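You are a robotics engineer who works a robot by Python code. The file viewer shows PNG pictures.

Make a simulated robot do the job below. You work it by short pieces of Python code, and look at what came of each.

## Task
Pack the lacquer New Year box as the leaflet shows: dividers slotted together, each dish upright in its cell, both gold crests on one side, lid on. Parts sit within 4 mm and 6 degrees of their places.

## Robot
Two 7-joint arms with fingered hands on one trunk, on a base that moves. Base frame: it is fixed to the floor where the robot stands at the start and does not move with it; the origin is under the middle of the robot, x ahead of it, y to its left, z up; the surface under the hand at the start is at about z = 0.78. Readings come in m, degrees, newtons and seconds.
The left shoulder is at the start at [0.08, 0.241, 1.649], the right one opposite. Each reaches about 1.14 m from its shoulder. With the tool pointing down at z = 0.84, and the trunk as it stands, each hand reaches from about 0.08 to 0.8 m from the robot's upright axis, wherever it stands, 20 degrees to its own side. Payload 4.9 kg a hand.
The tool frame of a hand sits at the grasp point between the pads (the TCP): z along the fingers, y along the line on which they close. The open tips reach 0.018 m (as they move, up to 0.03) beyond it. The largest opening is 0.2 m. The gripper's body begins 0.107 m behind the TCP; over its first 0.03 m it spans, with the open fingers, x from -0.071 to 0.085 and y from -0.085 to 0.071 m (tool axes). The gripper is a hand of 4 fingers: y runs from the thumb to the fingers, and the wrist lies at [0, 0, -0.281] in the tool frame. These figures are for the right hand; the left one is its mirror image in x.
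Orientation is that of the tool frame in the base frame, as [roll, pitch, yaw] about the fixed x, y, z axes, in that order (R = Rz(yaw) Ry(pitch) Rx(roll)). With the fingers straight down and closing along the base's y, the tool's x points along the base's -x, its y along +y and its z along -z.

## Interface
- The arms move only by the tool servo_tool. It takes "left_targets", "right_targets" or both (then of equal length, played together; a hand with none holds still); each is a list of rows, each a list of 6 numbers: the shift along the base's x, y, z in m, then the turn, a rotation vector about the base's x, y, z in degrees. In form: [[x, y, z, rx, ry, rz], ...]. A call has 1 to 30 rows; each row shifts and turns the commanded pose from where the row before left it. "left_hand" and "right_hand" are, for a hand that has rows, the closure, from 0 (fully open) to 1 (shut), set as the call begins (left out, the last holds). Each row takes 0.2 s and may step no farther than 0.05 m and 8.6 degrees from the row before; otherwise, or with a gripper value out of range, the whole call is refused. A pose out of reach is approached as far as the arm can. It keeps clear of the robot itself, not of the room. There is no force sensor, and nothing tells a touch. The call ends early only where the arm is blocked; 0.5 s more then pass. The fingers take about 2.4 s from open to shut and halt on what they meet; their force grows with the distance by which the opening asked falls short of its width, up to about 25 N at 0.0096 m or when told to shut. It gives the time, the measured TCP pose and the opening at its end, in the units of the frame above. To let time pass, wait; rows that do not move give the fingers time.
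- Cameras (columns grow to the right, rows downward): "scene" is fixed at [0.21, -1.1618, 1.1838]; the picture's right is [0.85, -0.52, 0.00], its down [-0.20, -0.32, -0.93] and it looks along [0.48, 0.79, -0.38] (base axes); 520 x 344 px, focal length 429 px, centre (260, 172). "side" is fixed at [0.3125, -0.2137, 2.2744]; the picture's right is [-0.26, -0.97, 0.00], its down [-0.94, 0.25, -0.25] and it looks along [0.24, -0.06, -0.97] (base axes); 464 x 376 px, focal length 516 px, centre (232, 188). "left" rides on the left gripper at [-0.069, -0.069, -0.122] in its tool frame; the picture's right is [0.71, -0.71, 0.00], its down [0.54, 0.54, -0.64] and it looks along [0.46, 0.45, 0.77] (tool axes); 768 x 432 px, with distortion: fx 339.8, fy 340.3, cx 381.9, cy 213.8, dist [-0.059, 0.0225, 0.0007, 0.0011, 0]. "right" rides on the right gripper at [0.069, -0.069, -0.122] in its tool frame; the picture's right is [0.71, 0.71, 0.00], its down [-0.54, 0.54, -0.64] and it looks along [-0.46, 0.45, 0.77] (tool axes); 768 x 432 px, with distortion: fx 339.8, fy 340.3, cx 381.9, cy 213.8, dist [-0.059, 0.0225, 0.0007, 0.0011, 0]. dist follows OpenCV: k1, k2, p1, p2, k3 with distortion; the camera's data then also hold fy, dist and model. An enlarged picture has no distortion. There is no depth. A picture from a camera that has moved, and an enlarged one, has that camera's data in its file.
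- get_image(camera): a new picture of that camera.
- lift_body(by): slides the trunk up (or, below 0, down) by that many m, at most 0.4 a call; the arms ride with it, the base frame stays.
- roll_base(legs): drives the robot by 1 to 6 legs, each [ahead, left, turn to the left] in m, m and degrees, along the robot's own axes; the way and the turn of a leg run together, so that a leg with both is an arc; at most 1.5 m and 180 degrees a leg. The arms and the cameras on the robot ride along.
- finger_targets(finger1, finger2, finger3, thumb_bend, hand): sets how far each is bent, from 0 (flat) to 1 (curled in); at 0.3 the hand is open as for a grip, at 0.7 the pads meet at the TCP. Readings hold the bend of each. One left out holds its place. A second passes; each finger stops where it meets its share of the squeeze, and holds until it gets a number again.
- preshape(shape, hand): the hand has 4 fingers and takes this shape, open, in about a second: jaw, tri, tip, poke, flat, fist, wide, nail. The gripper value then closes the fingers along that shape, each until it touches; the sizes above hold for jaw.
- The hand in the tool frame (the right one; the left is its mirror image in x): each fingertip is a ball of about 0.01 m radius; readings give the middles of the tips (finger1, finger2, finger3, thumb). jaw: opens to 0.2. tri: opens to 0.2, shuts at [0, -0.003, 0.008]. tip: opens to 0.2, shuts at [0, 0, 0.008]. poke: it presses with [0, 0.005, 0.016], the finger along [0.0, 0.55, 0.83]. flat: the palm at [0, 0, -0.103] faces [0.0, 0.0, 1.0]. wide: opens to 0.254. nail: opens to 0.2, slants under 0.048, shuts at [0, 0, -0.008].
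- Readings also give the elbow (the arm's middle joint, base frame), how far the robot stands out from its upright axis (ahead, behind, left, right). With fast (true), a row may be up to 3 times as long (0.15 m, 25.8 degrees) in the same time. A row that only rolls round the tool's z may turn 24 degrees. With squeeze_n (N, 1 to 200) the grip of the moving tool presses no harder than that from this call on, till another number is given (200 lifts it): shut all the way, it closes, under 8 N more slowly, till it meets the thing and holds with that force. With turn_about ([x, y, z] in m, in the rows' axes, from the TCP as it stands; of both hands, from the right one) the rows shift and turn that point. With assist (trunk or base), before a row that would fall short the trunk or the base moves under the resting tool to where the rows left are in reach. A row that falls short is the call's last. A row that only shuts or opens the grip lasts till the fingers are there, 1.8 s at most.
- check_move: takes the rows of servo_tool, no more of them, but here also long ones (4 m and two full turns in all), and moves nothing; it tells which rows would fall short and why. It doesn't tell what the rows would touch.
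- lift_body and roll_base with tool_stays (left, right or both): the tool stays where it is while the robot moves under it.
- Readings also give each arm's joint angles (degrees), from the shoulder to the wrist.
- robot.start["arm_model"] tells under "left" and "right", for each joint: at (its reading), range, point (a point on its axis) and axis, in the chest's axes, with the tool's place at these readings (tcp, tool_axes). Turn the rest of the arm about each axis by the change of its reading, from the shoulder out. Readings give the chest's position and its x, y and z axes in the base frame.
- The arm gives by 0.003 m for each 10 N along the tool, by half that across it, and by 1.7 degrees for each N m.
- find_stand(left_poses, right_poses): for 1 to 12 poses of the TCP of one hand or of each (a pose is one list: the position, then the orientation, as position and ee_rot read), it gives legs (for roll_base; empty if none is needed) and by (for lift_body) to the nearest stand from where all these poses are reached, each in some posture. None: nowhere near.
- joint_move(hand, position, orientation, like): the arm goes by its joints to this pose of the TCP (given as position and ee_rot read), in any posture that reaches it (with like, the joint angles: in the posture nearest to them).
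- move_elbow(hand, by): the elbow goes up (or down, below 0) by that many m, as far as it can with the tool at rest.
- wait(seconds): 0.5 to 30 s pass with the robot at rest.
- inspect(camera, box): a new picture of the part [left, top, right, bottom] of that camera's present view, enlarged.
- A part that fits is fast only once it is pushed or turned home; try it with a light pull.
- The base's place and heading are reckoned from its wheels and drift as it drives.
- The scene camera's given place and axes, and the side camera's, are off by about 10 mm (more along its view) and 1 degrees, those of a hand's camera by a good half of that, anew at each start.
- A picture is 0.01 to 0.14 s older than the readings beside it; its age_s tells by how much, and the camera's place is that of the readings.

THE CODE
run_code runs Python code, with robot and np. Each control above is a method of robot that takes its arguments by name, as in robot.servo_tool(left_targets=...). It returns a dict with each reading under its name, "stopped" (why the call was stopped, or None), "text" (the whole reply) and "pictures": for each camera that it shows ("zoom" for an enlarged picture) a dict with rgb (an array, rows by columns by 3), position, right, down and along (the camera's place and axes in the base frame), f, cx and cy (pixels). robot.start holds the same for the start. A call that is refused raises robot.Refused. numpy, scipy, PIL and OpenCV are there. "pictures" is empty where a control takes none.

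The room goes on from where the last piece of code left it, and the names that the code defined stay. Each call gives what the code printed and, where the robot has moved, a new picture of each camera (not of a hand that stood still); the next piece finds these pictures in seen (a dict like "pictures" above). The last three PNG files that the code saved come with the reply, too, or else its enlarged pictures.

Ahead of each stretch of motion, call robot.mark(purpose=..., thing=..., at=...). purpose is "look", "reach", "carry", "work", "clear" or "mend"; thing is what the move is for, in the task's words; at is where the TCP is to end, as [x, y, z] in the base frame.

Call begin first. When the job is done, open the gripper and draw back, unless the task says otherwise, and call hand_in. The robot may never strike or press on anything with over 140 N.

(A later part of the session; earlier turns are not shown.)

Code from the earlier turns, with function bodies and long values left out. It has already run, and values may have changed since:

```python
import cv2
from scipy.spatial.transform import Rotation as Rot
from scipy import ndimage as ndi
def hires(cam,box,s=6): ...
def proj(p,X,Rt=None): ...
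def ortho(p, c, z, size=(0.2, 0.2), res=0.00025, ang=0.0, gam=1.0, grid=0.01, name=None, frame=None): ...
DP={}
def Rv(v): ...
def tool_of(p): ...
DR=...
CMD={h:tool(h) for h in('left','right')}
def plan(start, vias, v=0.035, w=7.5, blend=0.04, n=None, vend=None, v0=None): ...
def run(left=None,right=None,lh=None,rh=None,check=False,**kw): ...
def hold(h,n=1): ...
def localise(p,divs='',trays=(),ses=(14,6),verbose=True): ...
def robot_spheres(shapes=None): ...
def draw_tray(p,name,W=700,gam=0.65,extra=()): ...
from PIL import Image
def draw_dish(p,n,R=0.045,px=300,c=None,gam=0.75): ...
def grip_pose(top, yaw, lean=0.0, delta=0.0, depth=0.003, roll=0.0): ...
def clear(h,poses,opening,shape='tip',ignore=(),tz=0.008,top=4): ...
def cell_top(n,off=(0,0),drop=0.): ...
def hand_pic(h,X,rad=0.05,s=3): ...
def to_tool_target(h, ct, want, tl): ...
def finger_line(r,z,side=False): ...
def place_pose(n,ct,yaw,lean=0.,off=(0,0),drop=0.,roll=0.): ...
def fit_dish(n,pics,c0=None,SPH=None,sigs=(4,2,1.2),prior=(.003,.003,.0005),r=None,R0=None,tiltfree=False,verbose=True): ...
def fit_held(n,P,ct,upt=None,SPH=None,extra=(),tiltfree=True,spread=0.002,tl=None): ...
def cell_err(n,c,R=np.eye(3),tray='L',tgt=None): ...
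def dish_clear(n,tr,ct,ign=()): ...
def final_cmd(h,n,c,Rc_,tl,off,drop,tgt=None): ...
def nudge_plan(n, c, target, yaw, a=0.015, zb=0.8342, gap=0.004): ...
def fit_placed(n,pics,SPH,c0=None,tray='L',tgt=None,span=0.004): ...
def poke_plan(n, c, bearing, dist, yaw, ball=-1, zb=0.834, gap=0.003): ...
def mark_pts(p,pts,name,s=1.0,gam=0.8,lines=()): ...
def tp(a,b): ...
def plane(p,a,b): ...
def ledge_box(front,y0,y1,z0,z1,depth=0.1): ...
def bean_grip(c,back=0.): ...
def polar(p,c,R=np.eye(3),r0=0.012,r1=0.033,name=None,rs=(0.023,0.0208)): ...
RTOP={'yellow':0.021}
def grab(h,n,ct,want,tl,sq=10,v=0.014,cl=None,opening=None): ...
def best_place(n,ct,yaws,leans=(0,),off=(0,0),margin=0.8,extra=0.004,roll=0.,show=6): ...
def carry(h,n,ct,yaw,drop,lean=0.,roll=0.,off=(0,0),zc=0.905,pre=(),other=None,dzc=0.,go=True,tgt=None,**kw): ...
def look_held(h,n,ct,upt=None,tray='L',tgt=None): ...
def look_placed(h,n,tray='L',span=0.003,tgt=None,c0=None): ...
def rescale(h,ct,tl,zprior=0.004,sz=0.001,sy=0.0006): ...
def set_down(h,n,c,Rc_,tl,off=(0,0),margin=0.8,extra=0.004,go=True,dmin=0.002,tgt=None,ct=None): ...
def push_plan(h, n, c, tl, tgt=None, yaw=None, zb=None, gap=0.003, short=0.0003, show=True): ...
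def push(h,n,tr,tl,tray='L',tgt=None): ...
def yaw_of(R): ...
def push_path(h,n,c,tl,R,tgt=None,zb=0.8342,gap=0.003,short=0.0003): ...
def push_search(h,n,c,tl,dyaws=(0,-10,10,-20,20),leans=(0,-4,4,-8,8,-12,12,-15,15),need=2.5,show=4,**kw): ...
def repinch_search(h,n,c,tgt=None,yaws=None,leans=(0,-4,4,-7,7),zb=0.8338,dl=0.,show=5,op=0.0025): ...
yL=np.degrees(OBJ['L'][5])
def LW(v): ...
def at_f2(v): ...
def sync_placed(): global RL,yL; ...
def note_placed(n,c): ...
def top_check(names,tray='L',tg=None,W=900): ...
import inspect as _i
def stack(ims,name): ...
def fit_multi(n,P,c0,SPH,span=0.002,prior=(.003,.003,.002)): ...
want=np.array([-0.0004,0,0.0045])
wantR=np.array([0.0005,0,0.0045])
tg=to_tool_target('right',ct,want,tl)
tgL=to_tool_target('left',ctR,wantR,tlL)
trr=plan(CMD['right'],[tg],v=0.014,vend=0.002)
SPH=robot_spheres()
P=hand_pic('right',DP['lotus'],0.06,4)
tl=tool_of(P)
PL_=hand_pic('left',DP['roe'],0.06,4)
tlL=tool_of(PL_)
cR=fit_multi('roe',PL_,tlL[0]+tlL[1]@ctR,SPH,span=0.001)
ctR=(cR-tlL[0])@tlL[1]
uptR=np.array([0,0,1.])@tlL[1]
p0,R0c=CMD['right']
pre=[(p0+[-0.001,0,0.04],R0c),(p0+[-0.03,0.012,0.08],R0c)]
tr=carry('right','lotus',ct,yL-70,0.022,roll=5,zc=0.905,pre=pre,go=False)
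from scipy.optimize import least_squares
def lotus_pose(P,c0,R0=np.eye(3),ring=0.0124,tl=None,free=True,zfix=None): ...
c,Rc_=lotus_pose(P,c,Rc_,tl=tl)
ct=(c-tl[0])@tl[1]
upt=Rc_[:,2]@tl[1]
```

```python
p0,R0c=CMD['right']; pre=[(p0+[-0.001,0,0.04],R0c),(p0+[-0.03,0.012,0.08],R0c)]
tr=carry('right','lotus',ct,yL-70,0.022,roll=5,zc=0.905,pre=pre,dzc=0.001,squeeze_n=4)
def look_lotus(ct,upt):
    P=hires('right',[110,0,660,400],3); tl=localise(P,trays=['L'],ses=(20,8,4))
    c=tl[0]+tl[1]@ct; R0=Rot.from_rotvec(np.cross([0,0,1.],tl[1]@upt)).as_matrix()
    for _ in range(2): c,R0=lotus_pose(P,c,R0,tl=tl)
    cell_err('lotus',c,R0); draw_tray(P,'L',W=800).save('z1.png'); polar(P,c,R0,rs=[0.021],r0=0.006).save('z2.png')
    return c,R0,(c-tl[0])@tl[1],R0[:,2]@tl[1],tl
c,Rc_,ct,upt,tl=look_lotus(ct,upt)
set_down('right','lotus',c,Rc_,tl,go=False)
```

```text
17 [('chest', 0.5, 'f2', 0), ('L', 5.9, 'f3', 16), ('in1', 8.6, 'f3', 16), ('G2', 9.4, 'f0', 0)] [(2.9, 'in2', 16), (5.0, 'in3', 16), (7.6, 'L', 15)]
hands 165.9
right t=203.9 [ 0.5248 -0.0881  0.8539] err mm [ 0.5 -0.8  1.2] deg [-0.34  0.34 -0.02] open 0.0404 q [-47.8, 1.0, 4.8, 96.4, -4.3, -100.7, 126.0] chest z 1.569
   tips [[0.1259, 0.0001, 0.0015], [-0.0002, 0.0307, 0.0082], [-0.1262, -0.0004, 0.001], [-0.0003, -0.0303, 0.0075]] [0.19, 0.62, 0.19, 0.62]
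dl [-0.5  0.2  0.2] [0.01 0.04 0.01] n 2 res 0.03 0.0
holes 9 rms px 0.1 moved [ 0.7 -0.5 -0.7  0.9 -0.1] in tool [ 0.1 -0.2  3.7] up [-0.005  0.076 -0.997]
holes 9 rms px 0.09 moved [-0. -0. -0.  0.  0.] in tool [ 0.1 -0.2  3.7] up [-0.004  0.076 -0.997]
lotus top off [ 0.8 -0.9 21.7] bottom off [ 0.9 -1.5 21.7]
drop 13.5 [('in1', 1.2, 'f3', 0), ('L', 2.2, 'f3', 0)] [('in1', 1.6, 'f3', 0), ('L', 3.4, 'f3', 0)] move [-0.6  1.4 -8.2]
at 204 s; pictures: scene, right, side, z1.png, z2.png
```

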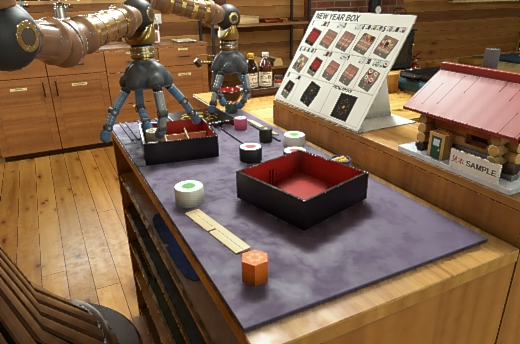

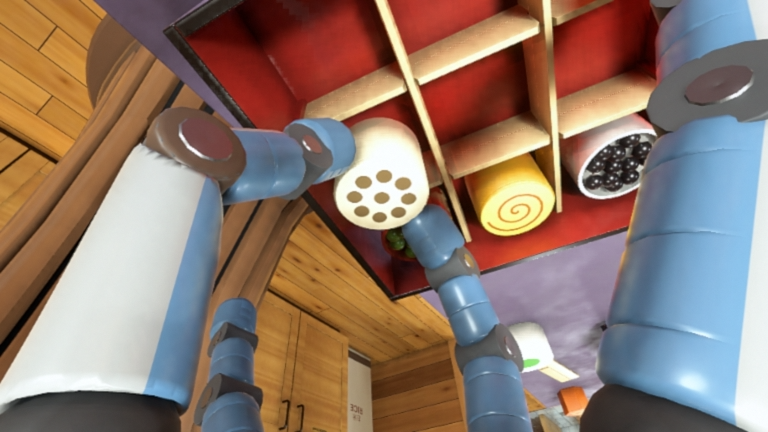

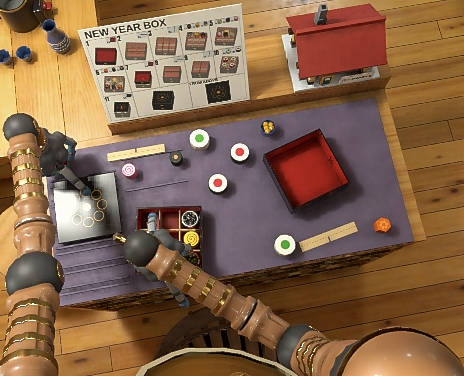

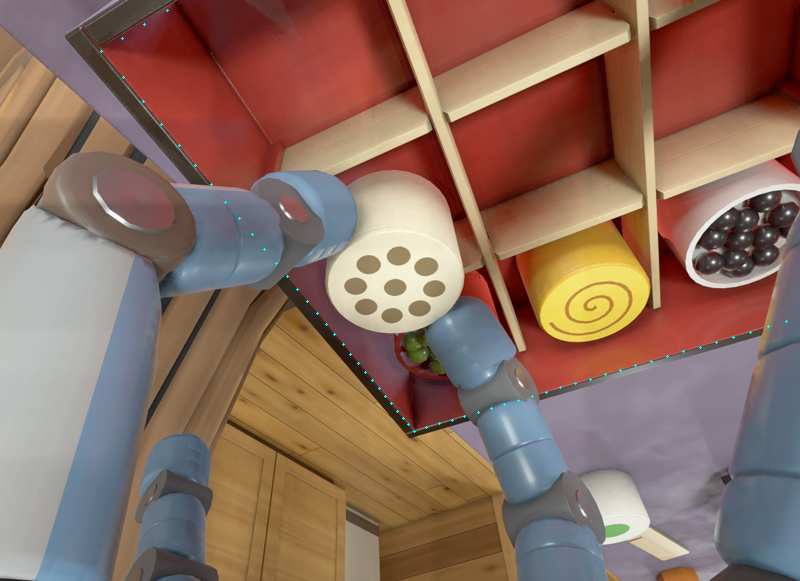

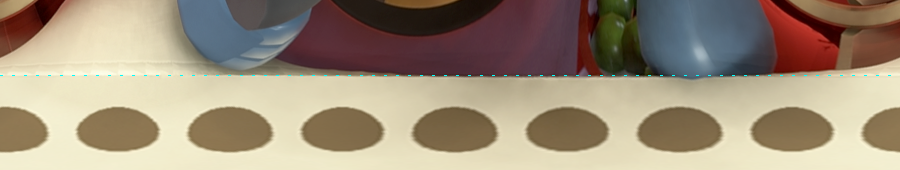

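```python
def lower(h,n,c,Rc_,tl,off=(0,0),margin=0.8,extra=0.004,dmin=0.002,tgt=None,ct=None,sq=2,go=True):
    r=DR[n] if ct is None else np.sqrt((DR[n]+0.01)**2-ct[0]**2)-0.01
    for dr in np.arange(dmin,0.032,0.0005):
        cm,tp=final_cmd(h,n,c,Rc_,tl,off,dr,None if tgt is None else tgt+[0,0,dr]); a=clear(h,[tp],2*r+extra,'tip',ignore=(n,),top=2); b=clear(h,[tp],2*r-0.003,'tipin',ignore=(n,),top=2)
        if a[0][1]>=margin and b[0][1]>=margin: break
    print('drop',round(dr*1000,1),a,b,'move',((cm[0]-CMD[h][0])*1000).round(1))
    if go:
        p0,R0c=CMD[h]; d=cm[0]-p0
        run(**{h:plan(CMD[h],[(p0+[d[0],d[1],d[2]*0.35],R0c),cm],v=0.006,blend=0.002,vend=0.0015)},squeeze_n=sq)
    return 1-(2*r+extra)/0.2
cl=lower('right','lotus',c,Rc_,tl,off=(0.0005,0),sq=2)
c,Rc_,ct,upt,tl=look_lotus(ct,upt)
tiltdeg=np.degrees(np.arccos(Rc_[2,2])); print('tilt',tiltdeg)
```

```text
drop 13.5 [('in1', 1.2, 'f3', 0), ('L', 2.7, 'f3', 0)] [('in1', 1.5, 'f3', 0), ('L', 3.6, 'f3', 0)] move [-0.1  1.3 -8.2]
right t=204.8 [ 0.5243 -0.087   0.8466] err mm [ 0.1 -1.1  2.1] deg [-0.29  0.39  0.02] open 0.04 q [-47.8, 1.2, 4.7, 95.1, -4.3, -99.5, 126.2] chest z 1.569
   tips [[0.1329, 0.0004, -0.0021], [-0.0002, 0.0307, 0.0082], [-0.1334, -0.0008, -0.0021], [-0.0003, -0.0303, 0.0075]] [0.14, 0.62, 0.14, 0.62]
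dl [-0.5 -0.1 -1.3] [ 0.05  0.   -0.03] n 3 res 0.05 0.1
holes 9 rms px 0.11 moved [-0.2 -0.1 -0.3 -0.4  0.1] in tool [-0.1 -0.2  4. ] up [-0.002  0.069 -0.998]
holes 9 rms px 0.11 moved [ 0.  0.  0.  0. -0.] in tool [-0.1 -0.2  4. ] up [-0.003  0.07  -0.998]
lotus top off [ 0.1 -0.4 12.5] bottom off [ 0.2 -1.1 12.5]
tilt 1.220014288492341
at 205 s; pictures: scene, right, side, z1.png, z2.png
```

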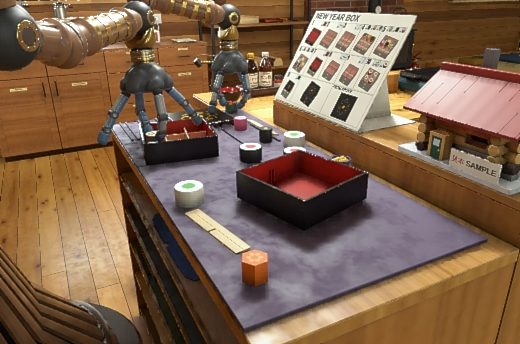

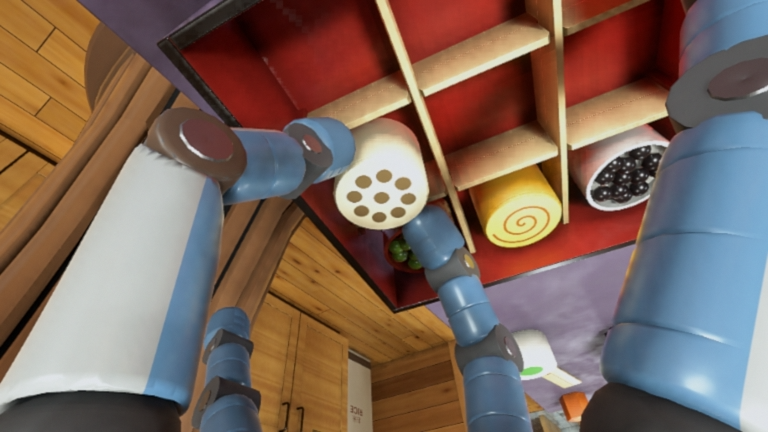

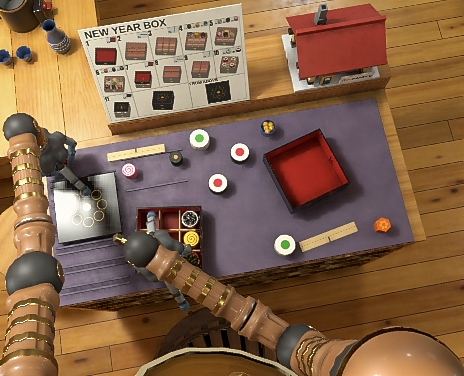

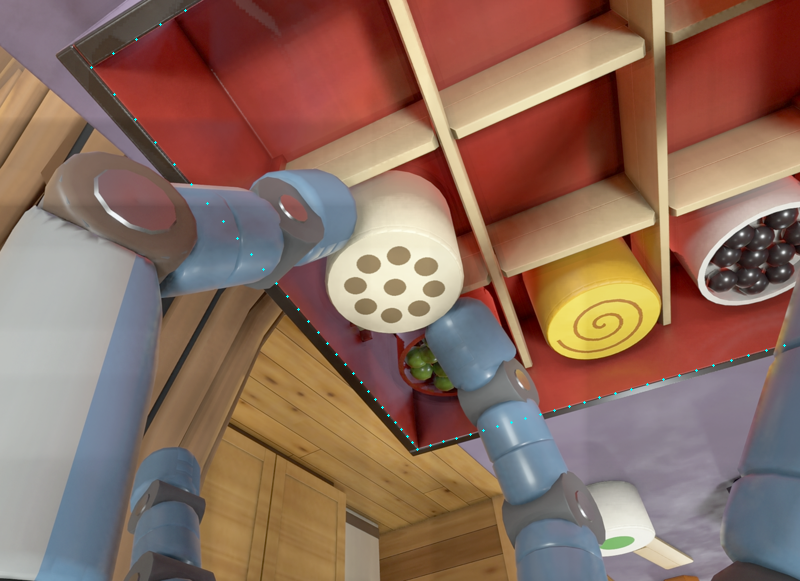

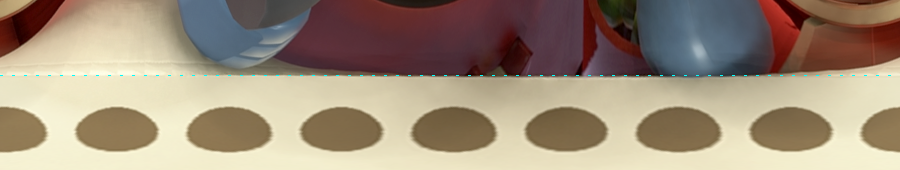

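```python
run(right=hold('right'),rh=cl)
P=hires('right',[110,0,660,400],3); tl=localise(P,trays=['L'],ses=(20,8,4)); SPH=robot_spheres()
c=fit_multi('lotus',P,cell_top('lotus'),SPH,span=0.004,prior=(.004,.004,.0005))
try:
    c,Rc_=lotus_pose(P,c,tl=tl)
except Exception as e: print(e)
cell_err('lotus',c); draw_tray(P,'L',W=800).save('z1.png'); polar(P,c,rs=[0.021],r0=0.006).save('z2.png')
```

```text
right t=205.7 [ 0.5245 -0.087   0.8468] err mm [ 0.4 -1.   2.2] deg [-0.27  0.38  0.01] open 0.0463 q [-47.8, 1.2, 4.7, 95.1, -4.2, -99.5, 126.2] chest z 1.569
   tips [[0.1383, 0.0001, -0.0076], [0.0, 0.0336, 0.009], [-0.1392, 0.0006, -0.0069], [-0.0006, -0.0348, 0.0077]] [0.1, 0.6, 0.08, 0.6]
dl [-0.5 -0.1 -1.3] [ 0.05 -0.01 -0.03] n 3 res 0.05 0.1
[(-441, [1.1, -1.1, 1.2]), (-399, [1.2, -0.9, 1.4]), (-255, [6.3, -6.4, -0.4])]
holes 9 rms px 0.09 moved [-0.7 -0.8 -0.8  0.   0.1] in tool [-0.   0.3 16.4] up [-0.005  0.091 -0.996]
lotus top off [ 0.9 -1.7  0.4] bottom off [ 0.9 -1.7  0.4]
at 206 s; pictures: scene, right, side, z1.png, z2.png
```

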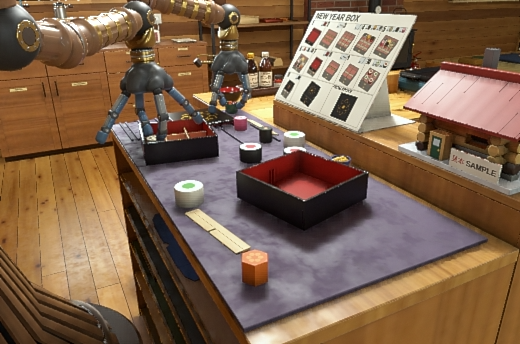

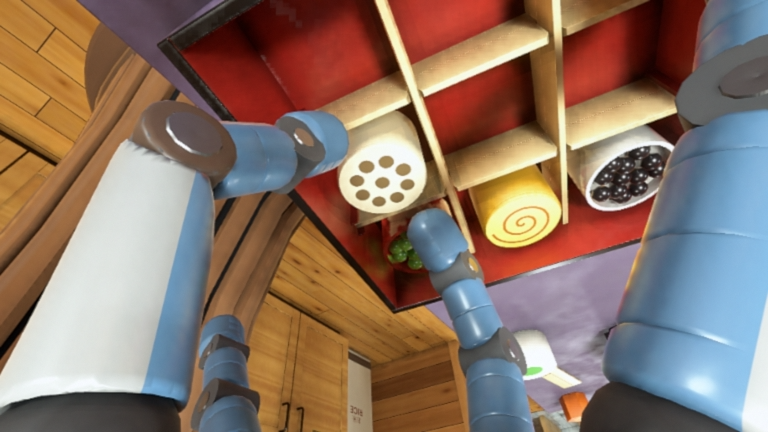

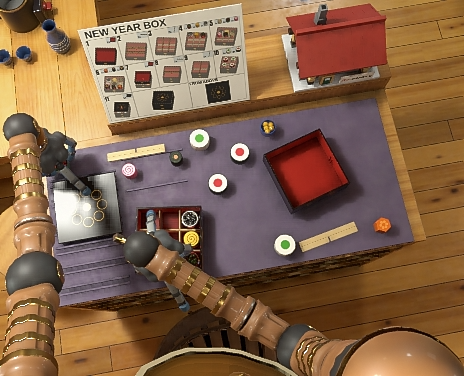

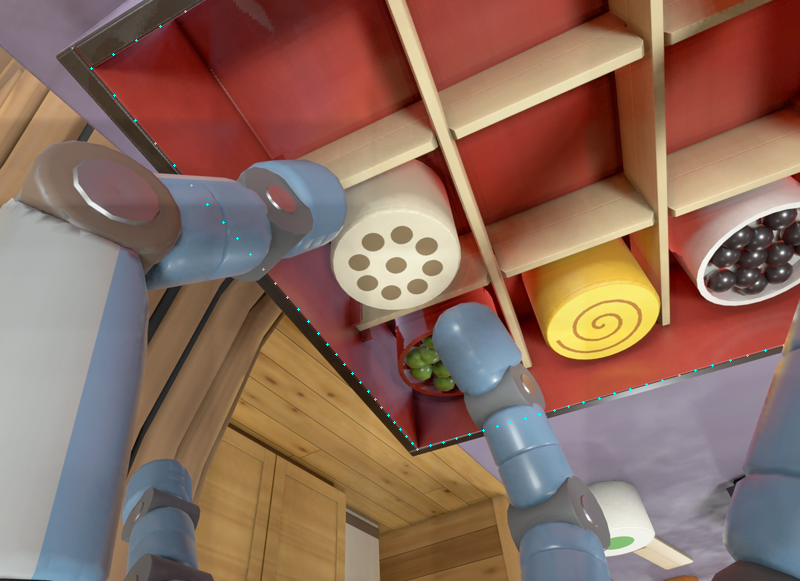

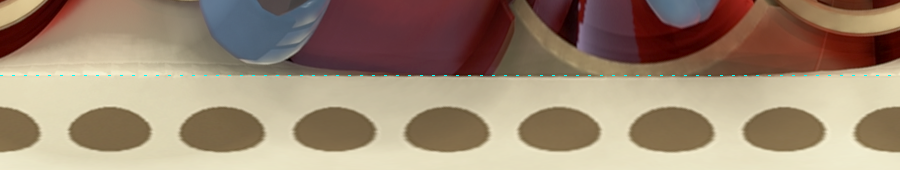

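```python
note_placed('lotus',c)
A=hires('side',[95,72,135,112],6); Image.fromarray(A['rgb']).resize((900,900),Image.LANCZOS).save('z1.png')
B=hires('scene',[275,40,355,100],6); Image.fromarray(B['rgb']).resize((1000,750),Image.LANCZOS).save('z2.png')
C=hires('side',[367,210,399,242],6); Image.fromarray(C['rgb']).resize((600,600),Image.LANCZOS).save('z3.png')
```

```text
at 206 s; pictures: z1.png, z2.png, z3.png
```

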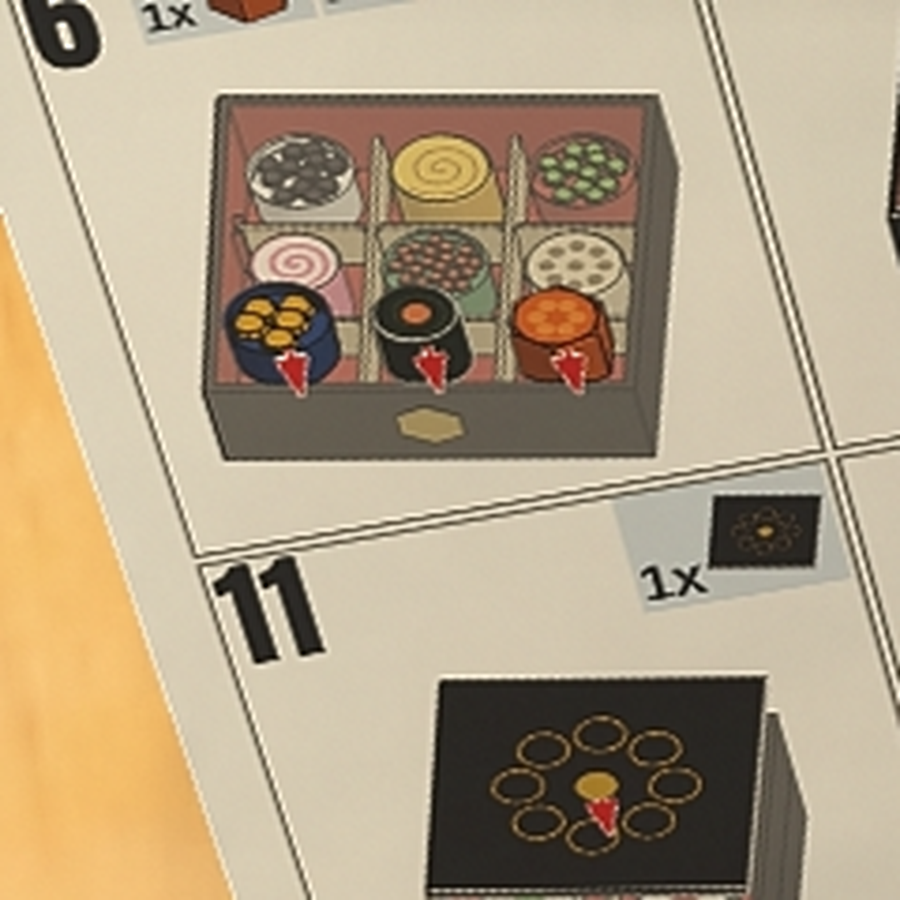

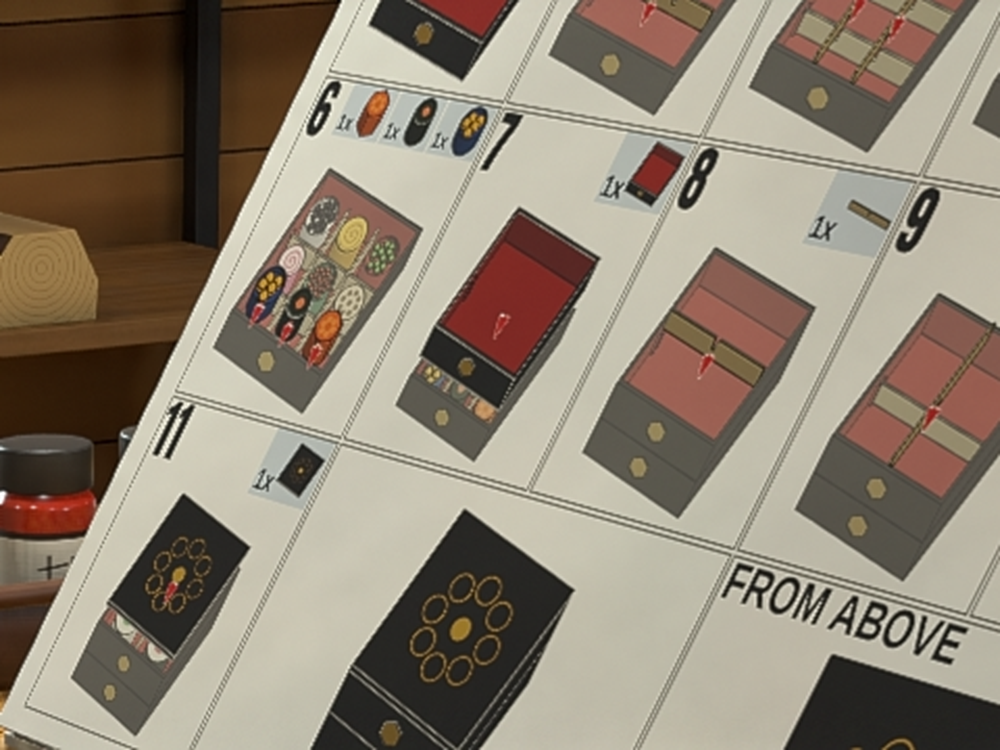

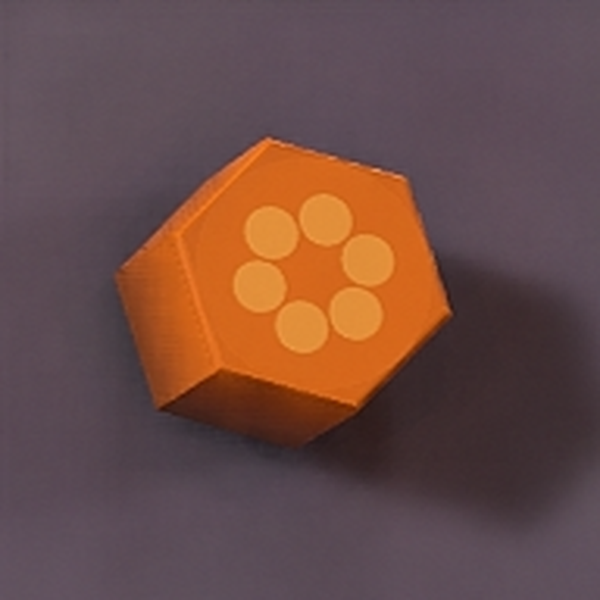

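```python
ims=[]
for box in ([115,83,125,93],):
    acc=None
    for k in range(3):
        A=hires('side',box,6); a=A['rgb'].astype(float); acc=a if acc is None else acc+a
    ims.append(Image.fromarray((acc/3).astype(np.uint8)).resize((700,700),Image.BICUBIC))
ims[0].save('z1.png')
B=hires('scene',[296,62,306,72],6); Image.fromarray(B['rgb']).resize((700,700),Image.BICUBIC).save('z2.png')
A=hires('side',[100,66,110,76],6); Image.fromarray(A['rgb']).resize((700,700),Image.BICUBIC).save('z3.png')
```

```text
at 206 s; pictures: z1.png, z2.png, z3.png
```

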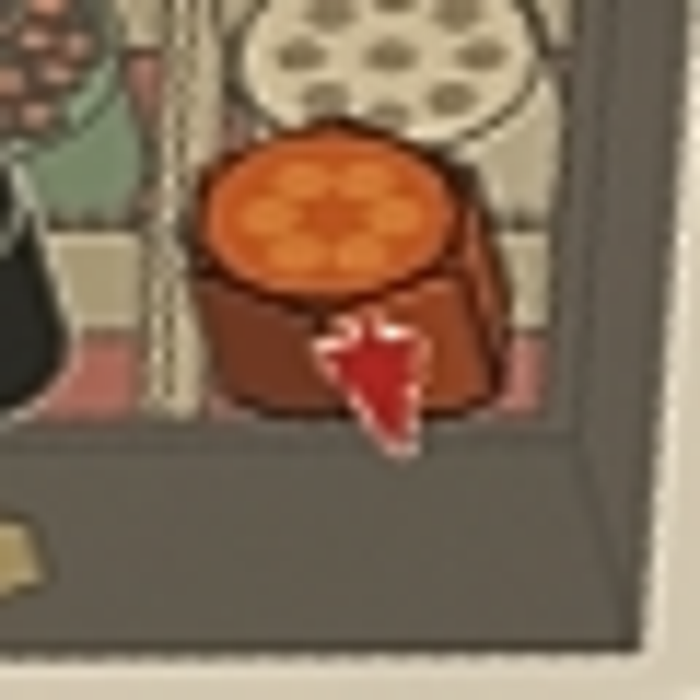

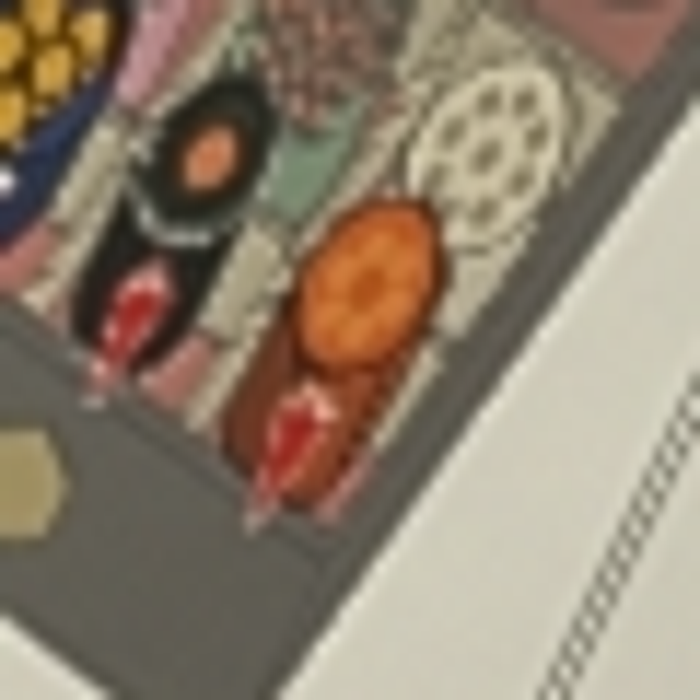

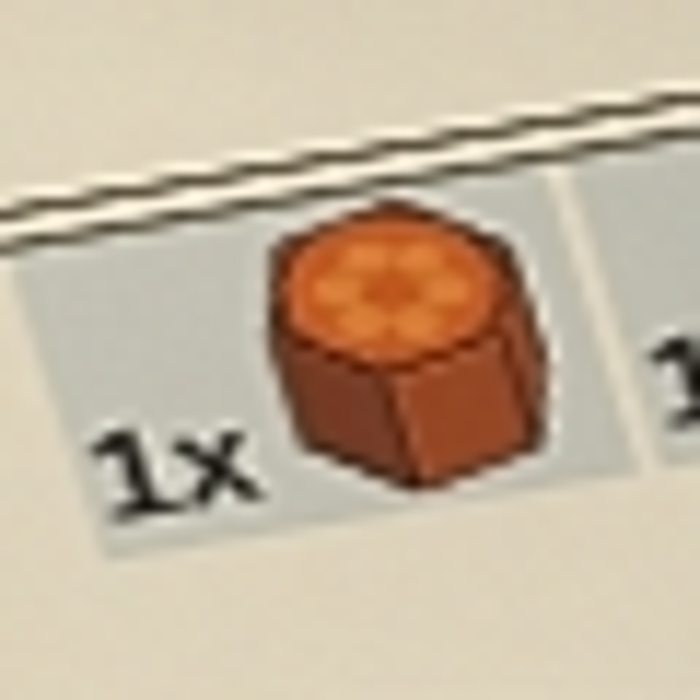

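```python
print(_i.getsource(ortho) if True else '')
def hexpts(c,a0,rf,R=np.eye(3),n=10,m=0.8):
    P_=[];N_=[]
    for k in range(6):
        a=np.radians(a0+60*k); nn=np.array([np.cos(a),np.sin(a),0]); t=np.array([-np.sin(a),np.cos(a),0])
        for s in np.linspace(-m,m,n): P_.append(nn*rf+t*s*rf*np.tan(np.pi/6)); N_.append(nn)
    return c+np.array(P_)@R.T,np.array(N_)@R.T
def dots_pose(P,c0,R0=np.eye(3),ring=0.0085,tl=None,free=True,zfix=None,fitring=False,save=None):
    s=0.00012; g=np.arange(-0.0165,0.0165,s); X=c0+(g[None,:,None]*R0[:,0]+g[:,None,None]*R0[:,1])
    uv=proj(P,X.reshape(-1,3)).reshape(len(g),len(g),2).astype(np.float32)-.5
    im=cv2.remap(P['rgb'],uv[...,0],uv[...,1],cv2.INTER_CUBIC)
    if save: Image.fromarray(im).resize((550,550)).save(save)
    return im
C=hires('side',[367,210,399,242],6)
im=dots_pose(C,DP['carrot'],save='z1.png'); print(DP['carrot'])
```

```text
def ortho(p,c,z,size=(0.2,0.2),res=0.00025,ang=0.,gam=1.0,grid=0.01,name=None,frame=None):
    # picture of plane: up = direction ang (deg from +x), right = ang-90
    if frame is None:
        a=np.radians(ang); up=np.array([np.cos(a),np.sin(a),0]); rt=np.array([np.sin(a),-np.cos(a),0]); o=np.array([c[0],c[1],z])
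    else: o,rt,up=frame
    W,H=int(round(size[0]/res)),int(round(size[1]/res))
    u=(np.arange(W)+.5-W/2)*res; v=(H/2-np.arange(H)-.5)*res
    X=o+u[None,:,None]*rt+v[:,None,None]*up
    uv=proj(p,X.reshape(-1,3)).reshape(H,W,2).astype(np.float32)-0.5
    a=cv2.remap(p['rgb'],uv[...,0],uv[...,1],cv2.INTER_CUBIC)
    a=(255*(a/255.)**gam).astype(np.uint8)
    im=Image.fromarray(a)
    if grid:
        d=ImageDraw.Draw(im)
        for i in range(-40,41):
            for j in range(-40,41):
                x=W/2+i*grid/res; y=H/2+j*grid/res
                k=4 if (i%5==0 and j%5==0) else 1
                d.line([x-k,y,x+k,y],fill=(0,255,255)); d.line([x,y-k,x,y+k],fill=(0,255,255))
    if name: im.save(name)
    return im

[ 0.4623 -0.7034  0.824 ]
at 206 s; pictures: z1.png
```

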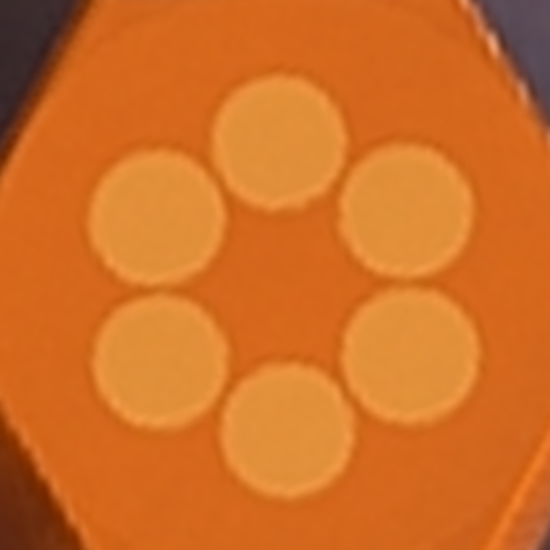

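```python
keep={k:DP[k].copy() for k in ('roe','pink')}
for k in keep: DP[k]=cell_top(k)
def mindrop(h,n,ct,yaw,lean,roll,off,w,extra=0.003,margin=0.8):
    for dr in np.arange(0.006,0.036,0.001):
        PP=place_pose(n,ct,yaw,lean,off,dr,roll); a=clear(h,[PP],w+extra,'tip',ignore=(n,),top=1)
        if a[0][1]>=margin: return round(dr*1000),a[0][0],a[0][2],clear(h,[PP],w-0.003,'tipin',ignore=(n,),top=1)[0][:3]
    return (99,)
for yaw,dl,off in [(60,0,(0,0)),(60,0,(0.002,-0.003)),(60,0,(0.0035,-0.006)),(60,4,(0.002,-0.003)),(60,8,(0,0)),(60,8,(0.002,-0.003)),(60,8,(0.0035,-0.006)),(56,0,(0.002,-0.003)),(56,0,(0.0035,-0.006)),(56,4,(0.002,-0.003)),(45,0,(0,0)),(45,0,(0.002,-0.002)),(45,0,(0.005,-0.005)),(45,6,(0,0)),(45,6,(0.003,-0.003))]:
    res=[]
    for roll in (-10,-5,0,5,10):
        for lean in (-12,-6,0,6,12):
            ctc=np.array([dl*1e-3,0,0.0045-abs(np.radians(roll))*0.0185]); res.append((mindrop('right','carrot',ctc,yL+yaw,lean,roll,off,0.037),roll,lean))
    res.sort(key=lambda a:(a[0][0],abs(a[1])+abs(a[2]))); print(yaw,dl,off,res[0],[r[0][0] for r in res if r[1]==0 and r[2]==0])
for k in keep: DP[k]=keep[k]
```

```text
60 0 (0, 0) ((30, 'L', 'f1', ('L', 1.3, 'f1')), 10, 0) [32]
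60 0 (0.002, -0.003) ((29, 'L', 'f1', ('L', 2.0, 'f1')), 10, 0) [31]
60 0 (0.0035, -0.006) ((27, 'L', 'f1', ('L', 2.8, 'f1')), 10, 0) [28]
60 4 (0.002, -0.003) ((27, 'L', 'f1', ('L', 2.4, 'f1')), 10, -6) [29]
60 8 (0, 0) ((27, 'L', 'f1', ('L', 2.5, 'f1')), 10, -12) [30]
60 8 (0.002, -0.003) ((24, 'L', 'f1', ('L', 2.5, 'f1')), 5, -12) [27]
60 8 (0.0035, -0.006) ((21, 'L', 'f1', ('L', 2.4, 'f1')), 5, -6) [23]
56 0 (0.002, -0.003) ((28, 'L', 'f1', ('L', 2.1, 'f1')), 10, -6) [30]
56 0 (0.0035, -0.006) ((25, 'L', 'f3', ('L', 2.0, 'f3')), 10, -12) [27]
56 4 (0.002, -0.003) ((25, 'L', 'f1', ('L', 2.5, 'f1')), 10, -12) [28]
45 0 (0, 0) ((29, 'L', 'f1', ('L', 2.5, 'f1')), 0, -6) [30]
45 0 (0.002, -0.002) ((27, 'L', 'f3', ('L', 2.6, 'f1')), 0, 0) [27]
45 0 (0.005, -0.005) ((23, 'L', 'f3', ('L', 2.5, 'f3')), 0, 0) [23]
45 6 (0, 0) ((23, 'L', 'f1', ('L', 2.3, 'f1')), 0, -12) [24]
45 6 (0.003, -0.003) ((20, 'L', 'f1', ('L', 2.6, 'f1')), 0, 0) [20]
at 206 s; pictures: none, as the robot has not moved
```

```python
print([j['range'] for j in robot.start['arm_model']['left']['joints']] if 'joints' in robot.start['arm_model']['left'] else robot.start['arm_model']['left'].keys())
DR['carrot']=0.0214
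p0,R0c=CMD['right']
GC=grip_pose(DP['carrot'],28.5,0,0,depth=0.0035); HC=(GC[0]+[0,0,0.04],GC[1])
trR=plan(CMD['right'],[(p0+[0,0,0.055],R0c),(np.r_[HC[0][:2]+[0,0.03],0.905],HC[1]),HC],v=0.045,blend=0.03)
print(len(trR),clear('right',trR,0.048,'tip',ignore=('lotus',)),clear('right',[GC],0.048,'tip',ignore=('carrot',)))
o=best_place('roe',np.array([0,0,0.0035]),[yL+a for a in (-75,-70,-65,-25,-20,-15)],show=6)
p0,R0c=CMD['left']; preL=[(p0+[0,0,0.075],R0c)]
trL=carry('left','roe',np.array([0.0003,0,0.003]),yL-22,0.022,zc=0.905,pre=preL,other=trR,go=False)
r=run(left=trL,right=trR,check=True)
```

```text
dict_keys(['at', 'range', 'point', 'axis', 'slides', 'tcp', 'tool_axes'])
21 [('L', 4.7, 'f3', 0), ('in1', 10.6, 'f3', 0), ('peas', 11.9, 'f1', 0), ('in2', 16.5, 'f1', 0)] [('mat', 21.7, 'f1', 0), ('div_f', 50.6, 'f1', 0), ('U', 69.5, 'f1', 0), ('G1', 147.3, 'f0', 0)]
(11, np.float64(-78.7), 0, [('yellow', 1.3, 'f1', 0), ('in1', 1.6, 'f3', 0)], [('L', 0.9, 'f2', 0)])
(12, np.float64(-38.7), 0, [('lotus', 1.0, 'f3', 0), ('in3', 2.6, 'f3', 0)], [('L', 1.1, 'f0', 0)])
(13, np.float64(-83.7), 0, [('yellow', 0.9, 'f1', 0), ('in1', 3.7, 'f3', 0)], [('yellow', 2.9, 'f1', 0)])
(14, np.float64(-33.7), 0, [('lotus', 0.8, 'f3', 0), ('in3', 4.7, 'f3', 0)], [('lotus', 2.4, 'f3', 0)])
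(15, np.float64(-88.7), 0, [('yellow', 1.4, 'f1', 0), ('in1', 5.8, 'f3', 0)], [('yellow', 3.3, 'f1', 0)])
(16, np.float64(-28.7), 0, [('lotus', 1.6, 'f3', 0), ('in3', 6.8, 'f3', 0)], [('lotus', 2.9, 'f3', 0)])
17 [('L', 4.9, 'f0', 16), ('lotus', 9.3, 'f3', 16), ('lid', 11.7, 'f2', 0), ('in3', 12.1, 'f3', 16)] [(4.8, 'in1', 15), (4.8, 'in2', 16), (4.8, 'in3', 16)]
hands 119.3
every row is in reach
left fingertips at the last pose, as now bent (base frame): [[0.511, -0.196, 0.847], [0.605, -0.117, 0.846], [0.648, -0.006, 0.846], [0.557, -0.083, 0.846]]
right fingertips at the last pose, as now bent (base frame): [[0.397, -0.584, 0.877], [0.493, -0.688, 0.861], [0.53, -0.827, 0.877], [0.434, -0.721, 0.862]]
at 206 s; pictures: scene, side
```

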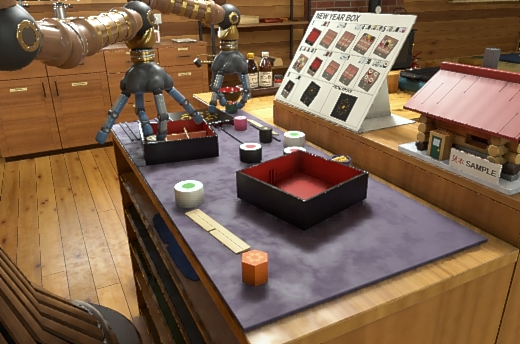

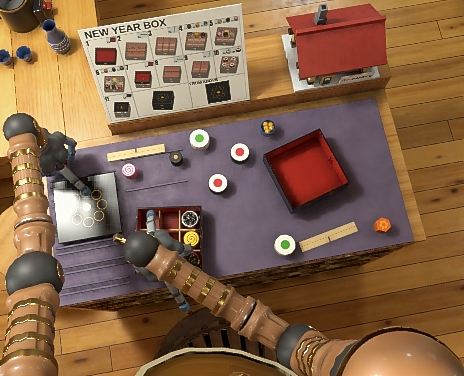

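```python
trL=carry('left','roe',np.array([0.0003,0,0.003]),yL-66,0.022,zc=0.905,pre=preL,other=trR,go=True,squeeze_n=4)
c,Rc_,ctR,uptR,tlL=look_held('left','roe',ctR,uptR)
lower('left','roe',c,Rc_,tlL,go=False)
```

```text
17 [('L', 3.3, 'f0', 16), ('yellow', 10.7, 'f1', 16), ('lid', 11.7, 'f2', 0), ('in1', 12.1, 'f3', 16)] [(4.8, 'in1', 15), (4.8, 'in2', 16), (4.8, 'in3', 15)]
hands 157.1
left t=211.0 [ 0.5809 -0.1007  0.855 ] err mm [0.2 0.2 1.2] deg [ 0.04  0.05 -0.21] open 0.0417 q [-4.7, -1.5, -21.3, 99.0, -0.5, -97.6, -53.9] chest z 1.5687
   tips [[-0.1269, -0.0003, 0.0004], [0.0003, 0.0307, 0.008], [0.1261, -0.0006, 0.0012], [0.0001, -0.0292, 0.008]] [0.19, 0.62, 0.19, 0.62]
right t=211.0 [ 0.4633 -0.7055  0.8696] err mm [ 1.  -2.1  1.1] deg [-0.12 -0.19  0.12] open 0.0488 q [-60.0, -46.1, 63.1, 103.9, 40.4, -81.0, -29.8] chest z 1.5687
   tips [[0.146, 0.0004, -0.0139], [0.0005, 0.034, 0.0078], [-0.1439, 0.0001, -0.0108], [-0.0006, -0.0348, 0.0077]] [0.0, 0.6, 0.0, 0.6]
dl [-2.3  1.  -1.1] [ 0.03  0.03 -0.04] n 4 res 0.08 0.1
roe in tool [0.8 0.9 3.6] up [-0.008 -0.008 -1.   ] scores [-944, -944, -943]
roe top off [-1.6  0.1 21.4] bottom off [-1.2 -0.1 21.4]
drop 11.5 [('yellow', 1.2, 'f1', 0), ('in2', 2.2, 'f1', 0)] [('L', 0.8, 'f0', 0), ('in2', 2.2, 'f1', 0)] move [ 1.4 -0.3 -9.9]
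at 211 s; pictures: scene, right, left, side, z1.png, z2.png
```

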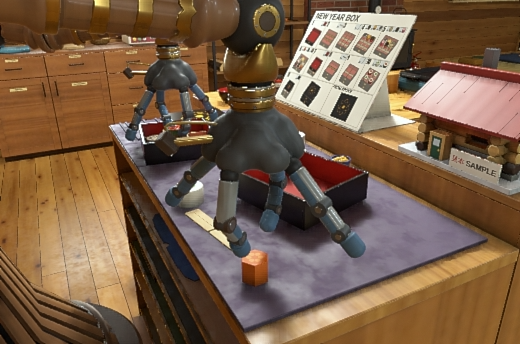

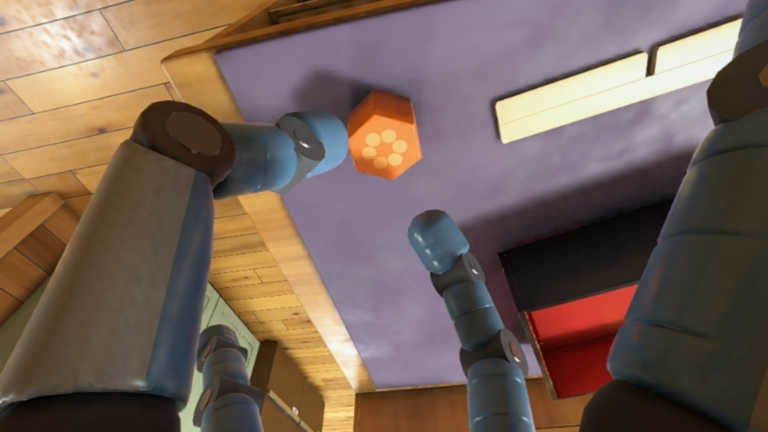

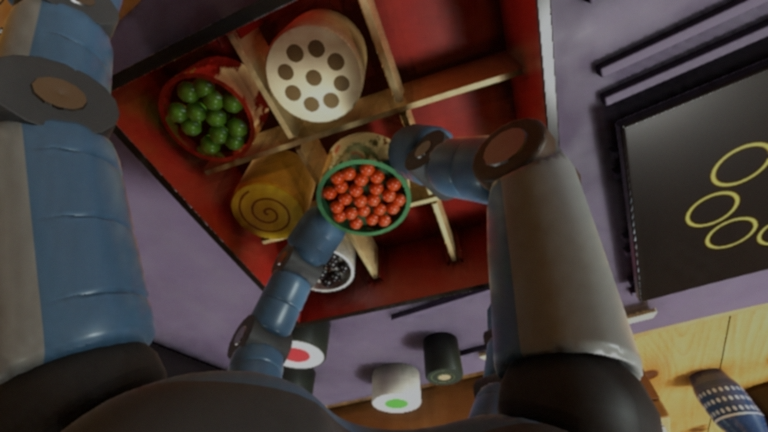

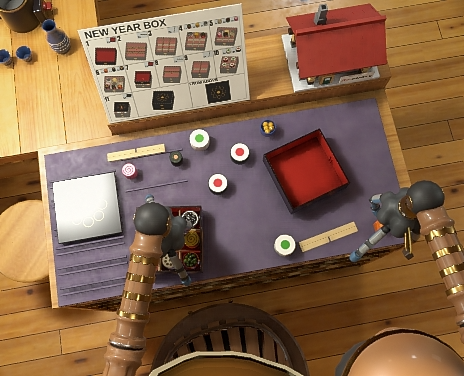

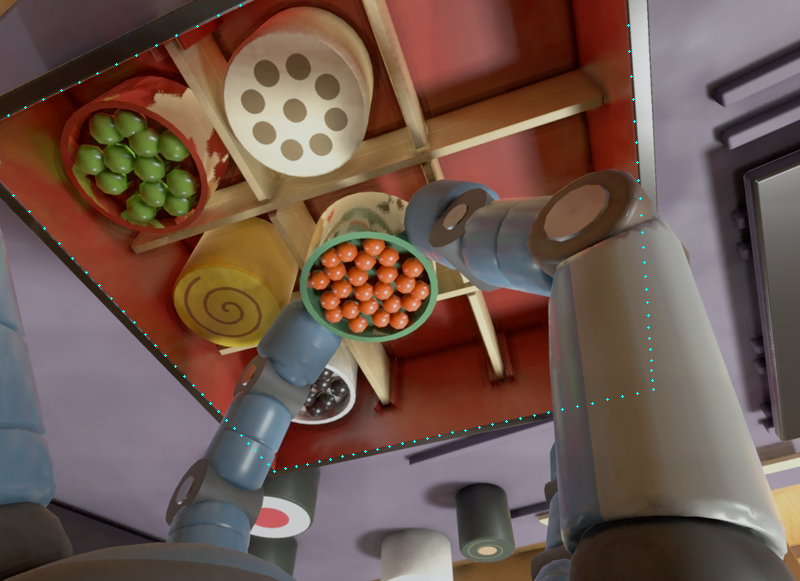

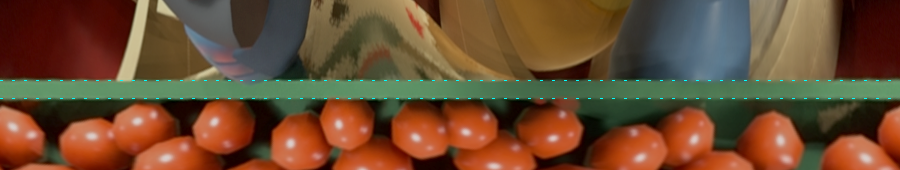

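```python
cl=lower('left','roe',c,Rc_,tlL,sq=2)
c,Rc_,ctR,uptR,tlL=look_held('left','roe',ctR,uptR)
print('tilt',np.degrees(np.arccos(Rc_[2,2])))
```

```text
drop 11.5 [('yellow', 1.2, 'f1', 0), ('in2', 2.2, 'f1', 0)] [('L', 0.8, 'f0', 0), ('in2', 2.2, 'f1', 0)] move [ 1.4 -0.3 -9.9]
left t=211.8 [ 0.5814 -0.101   0.8429] err mm [-0.7  0.1 -1. ] deg [-0.03  0.04 -0.2 ] open 0.0413 q [-4.7, -1.3, -21.3, 97.4, -0.4, -96.2, -53.9] chest z 1.5687
   tips [[-0.1322, 0.0005, -0.0032], [0.0, 0.0318, 0.0075], [0.1333, 0.0001, -0.0035], [0.0003, -0.03, 0.0074]] [0.15, 0.61, 0.14, 0.62]
dl [-0.7  0.7  0.8] [ 0.05  0.05 -0.04] n 4 res 0.07 0.2
roe in tool [0.6 0.9 3.8] up [-0.006 -0.002 -1.   ] scores [-1010, -1009, -1009]
roe top off [ 0.3 -0.2 11. ] bottom off [ 0.5 -0.2 11. ]
tilt 0.25043221353430317
at 212 s; pictures: scene, left, side, z1.png, z2.png
```

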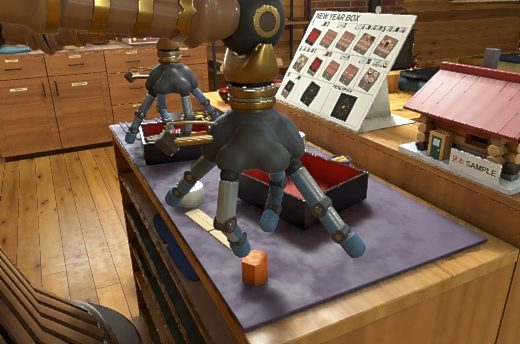

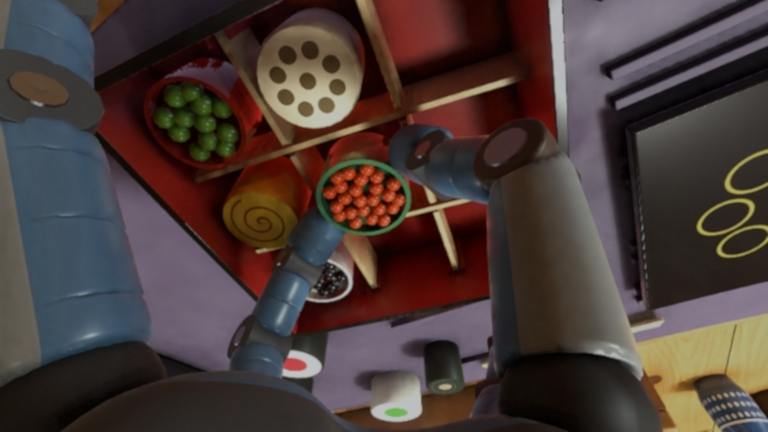

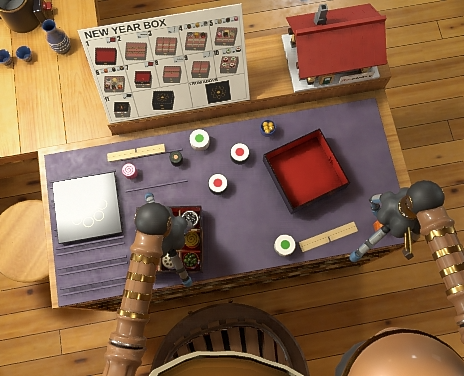

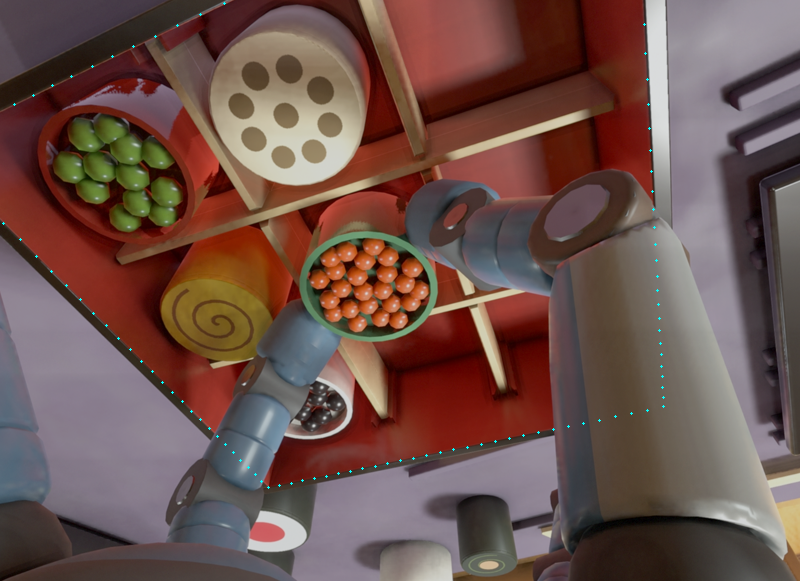

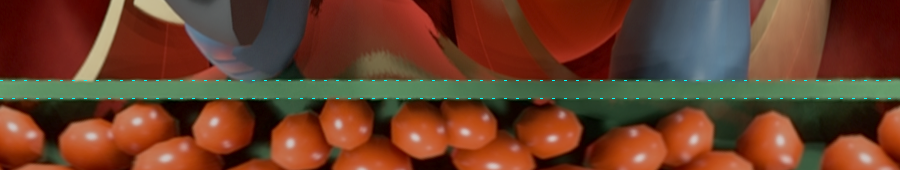

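```python
run(left=hold('left'),lh=cl)
c,tlL=look_placed('left','roe',span=0.003)
P=hires('left',[110,0,660,400],3); localise(P,trays=['L'],ses=(20,8,4)); SPH=robot_spheres(); ims=[]
for n in ('peas','yellow','lotus'):
    c_=fit_multi(n,P,DP[n],SPH,span=0.0015,prior=(.003,.003,.0005)); cell_err(n,c_); ims.append(polar(P,c_,rs=[RTOP.get(n,DR[n])]))
stack(ims,'z3.png')
```

```text
left t=212.8 [ 0.5813 -0.1009  0.843 ] err mm [-0.8  0.3 -0.9] deg [-0.01  0.02 -0.2 ] open 0.0485 q [-4.7, -1.3, -21.3, 97.4, -0.4, -96.2, -53.9] chest z 1.5687
   tips [[-0.1322, 0.0005, -0.0032], [0.0001, 0.0352, 0.008], [0.1333, 0.0001, -0.0035], [-0.0001, -0.0333, 0.0078]] [0.15, 0.6, 0.14, 0.61]
tray L [ 0.581  -0.1012  0.8458] moved mm [-0.08 -0.37 -0.  ] deg 0.11 [('si+x', 0.7), ('si-y', 0.3), ('si-x', 0.4), ('sc+x', 0.0), ('sc-x', 0.3), ('sc+y', 0.1)]
dl [-1.   0.2  0.8] [0.04 0.05 0.06] n 4 res 0.08 0.1
roe top off [ 0.2  1.1 -0.4] bottom off [ 0.2  1.1 -0.4]
dl [-1.   0.2  0.8] [0.04 0.05 0.07] n 4 res 0.08 0.1
[(-752, [0.3, -1.6, -0.5]), (-752, [0.3, -1.6, -0.5]), (-532, [-1.6, -3.0, -0.4])]
peas top off [ 0.5 -1.5 -0.5] bottom off [ 0.5 -1.5 -0.5]
[(-335, [0.0, -3.7, 0.0]), (-324, [-0.0, -3.5, 0.3]), (-312, [-0.1, -3.3, 0.4])]
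yellow top off [ 2.5 -5.3  0. ] bottom off [ 2.5 -5.3  0. ]
[(-463, [0.0, 0.7, 2.1]), (-463, [0.0, 0.7, 2.1]), (-463, [0.0, 0.7, 2.1])]
lotus top off [ 0.7 -0.5  2.1] bottom off [ 0.7 -0.5  2.1]
at 213 s; pictures: scene, left, side, z1.png, z2.png, z3.png
```

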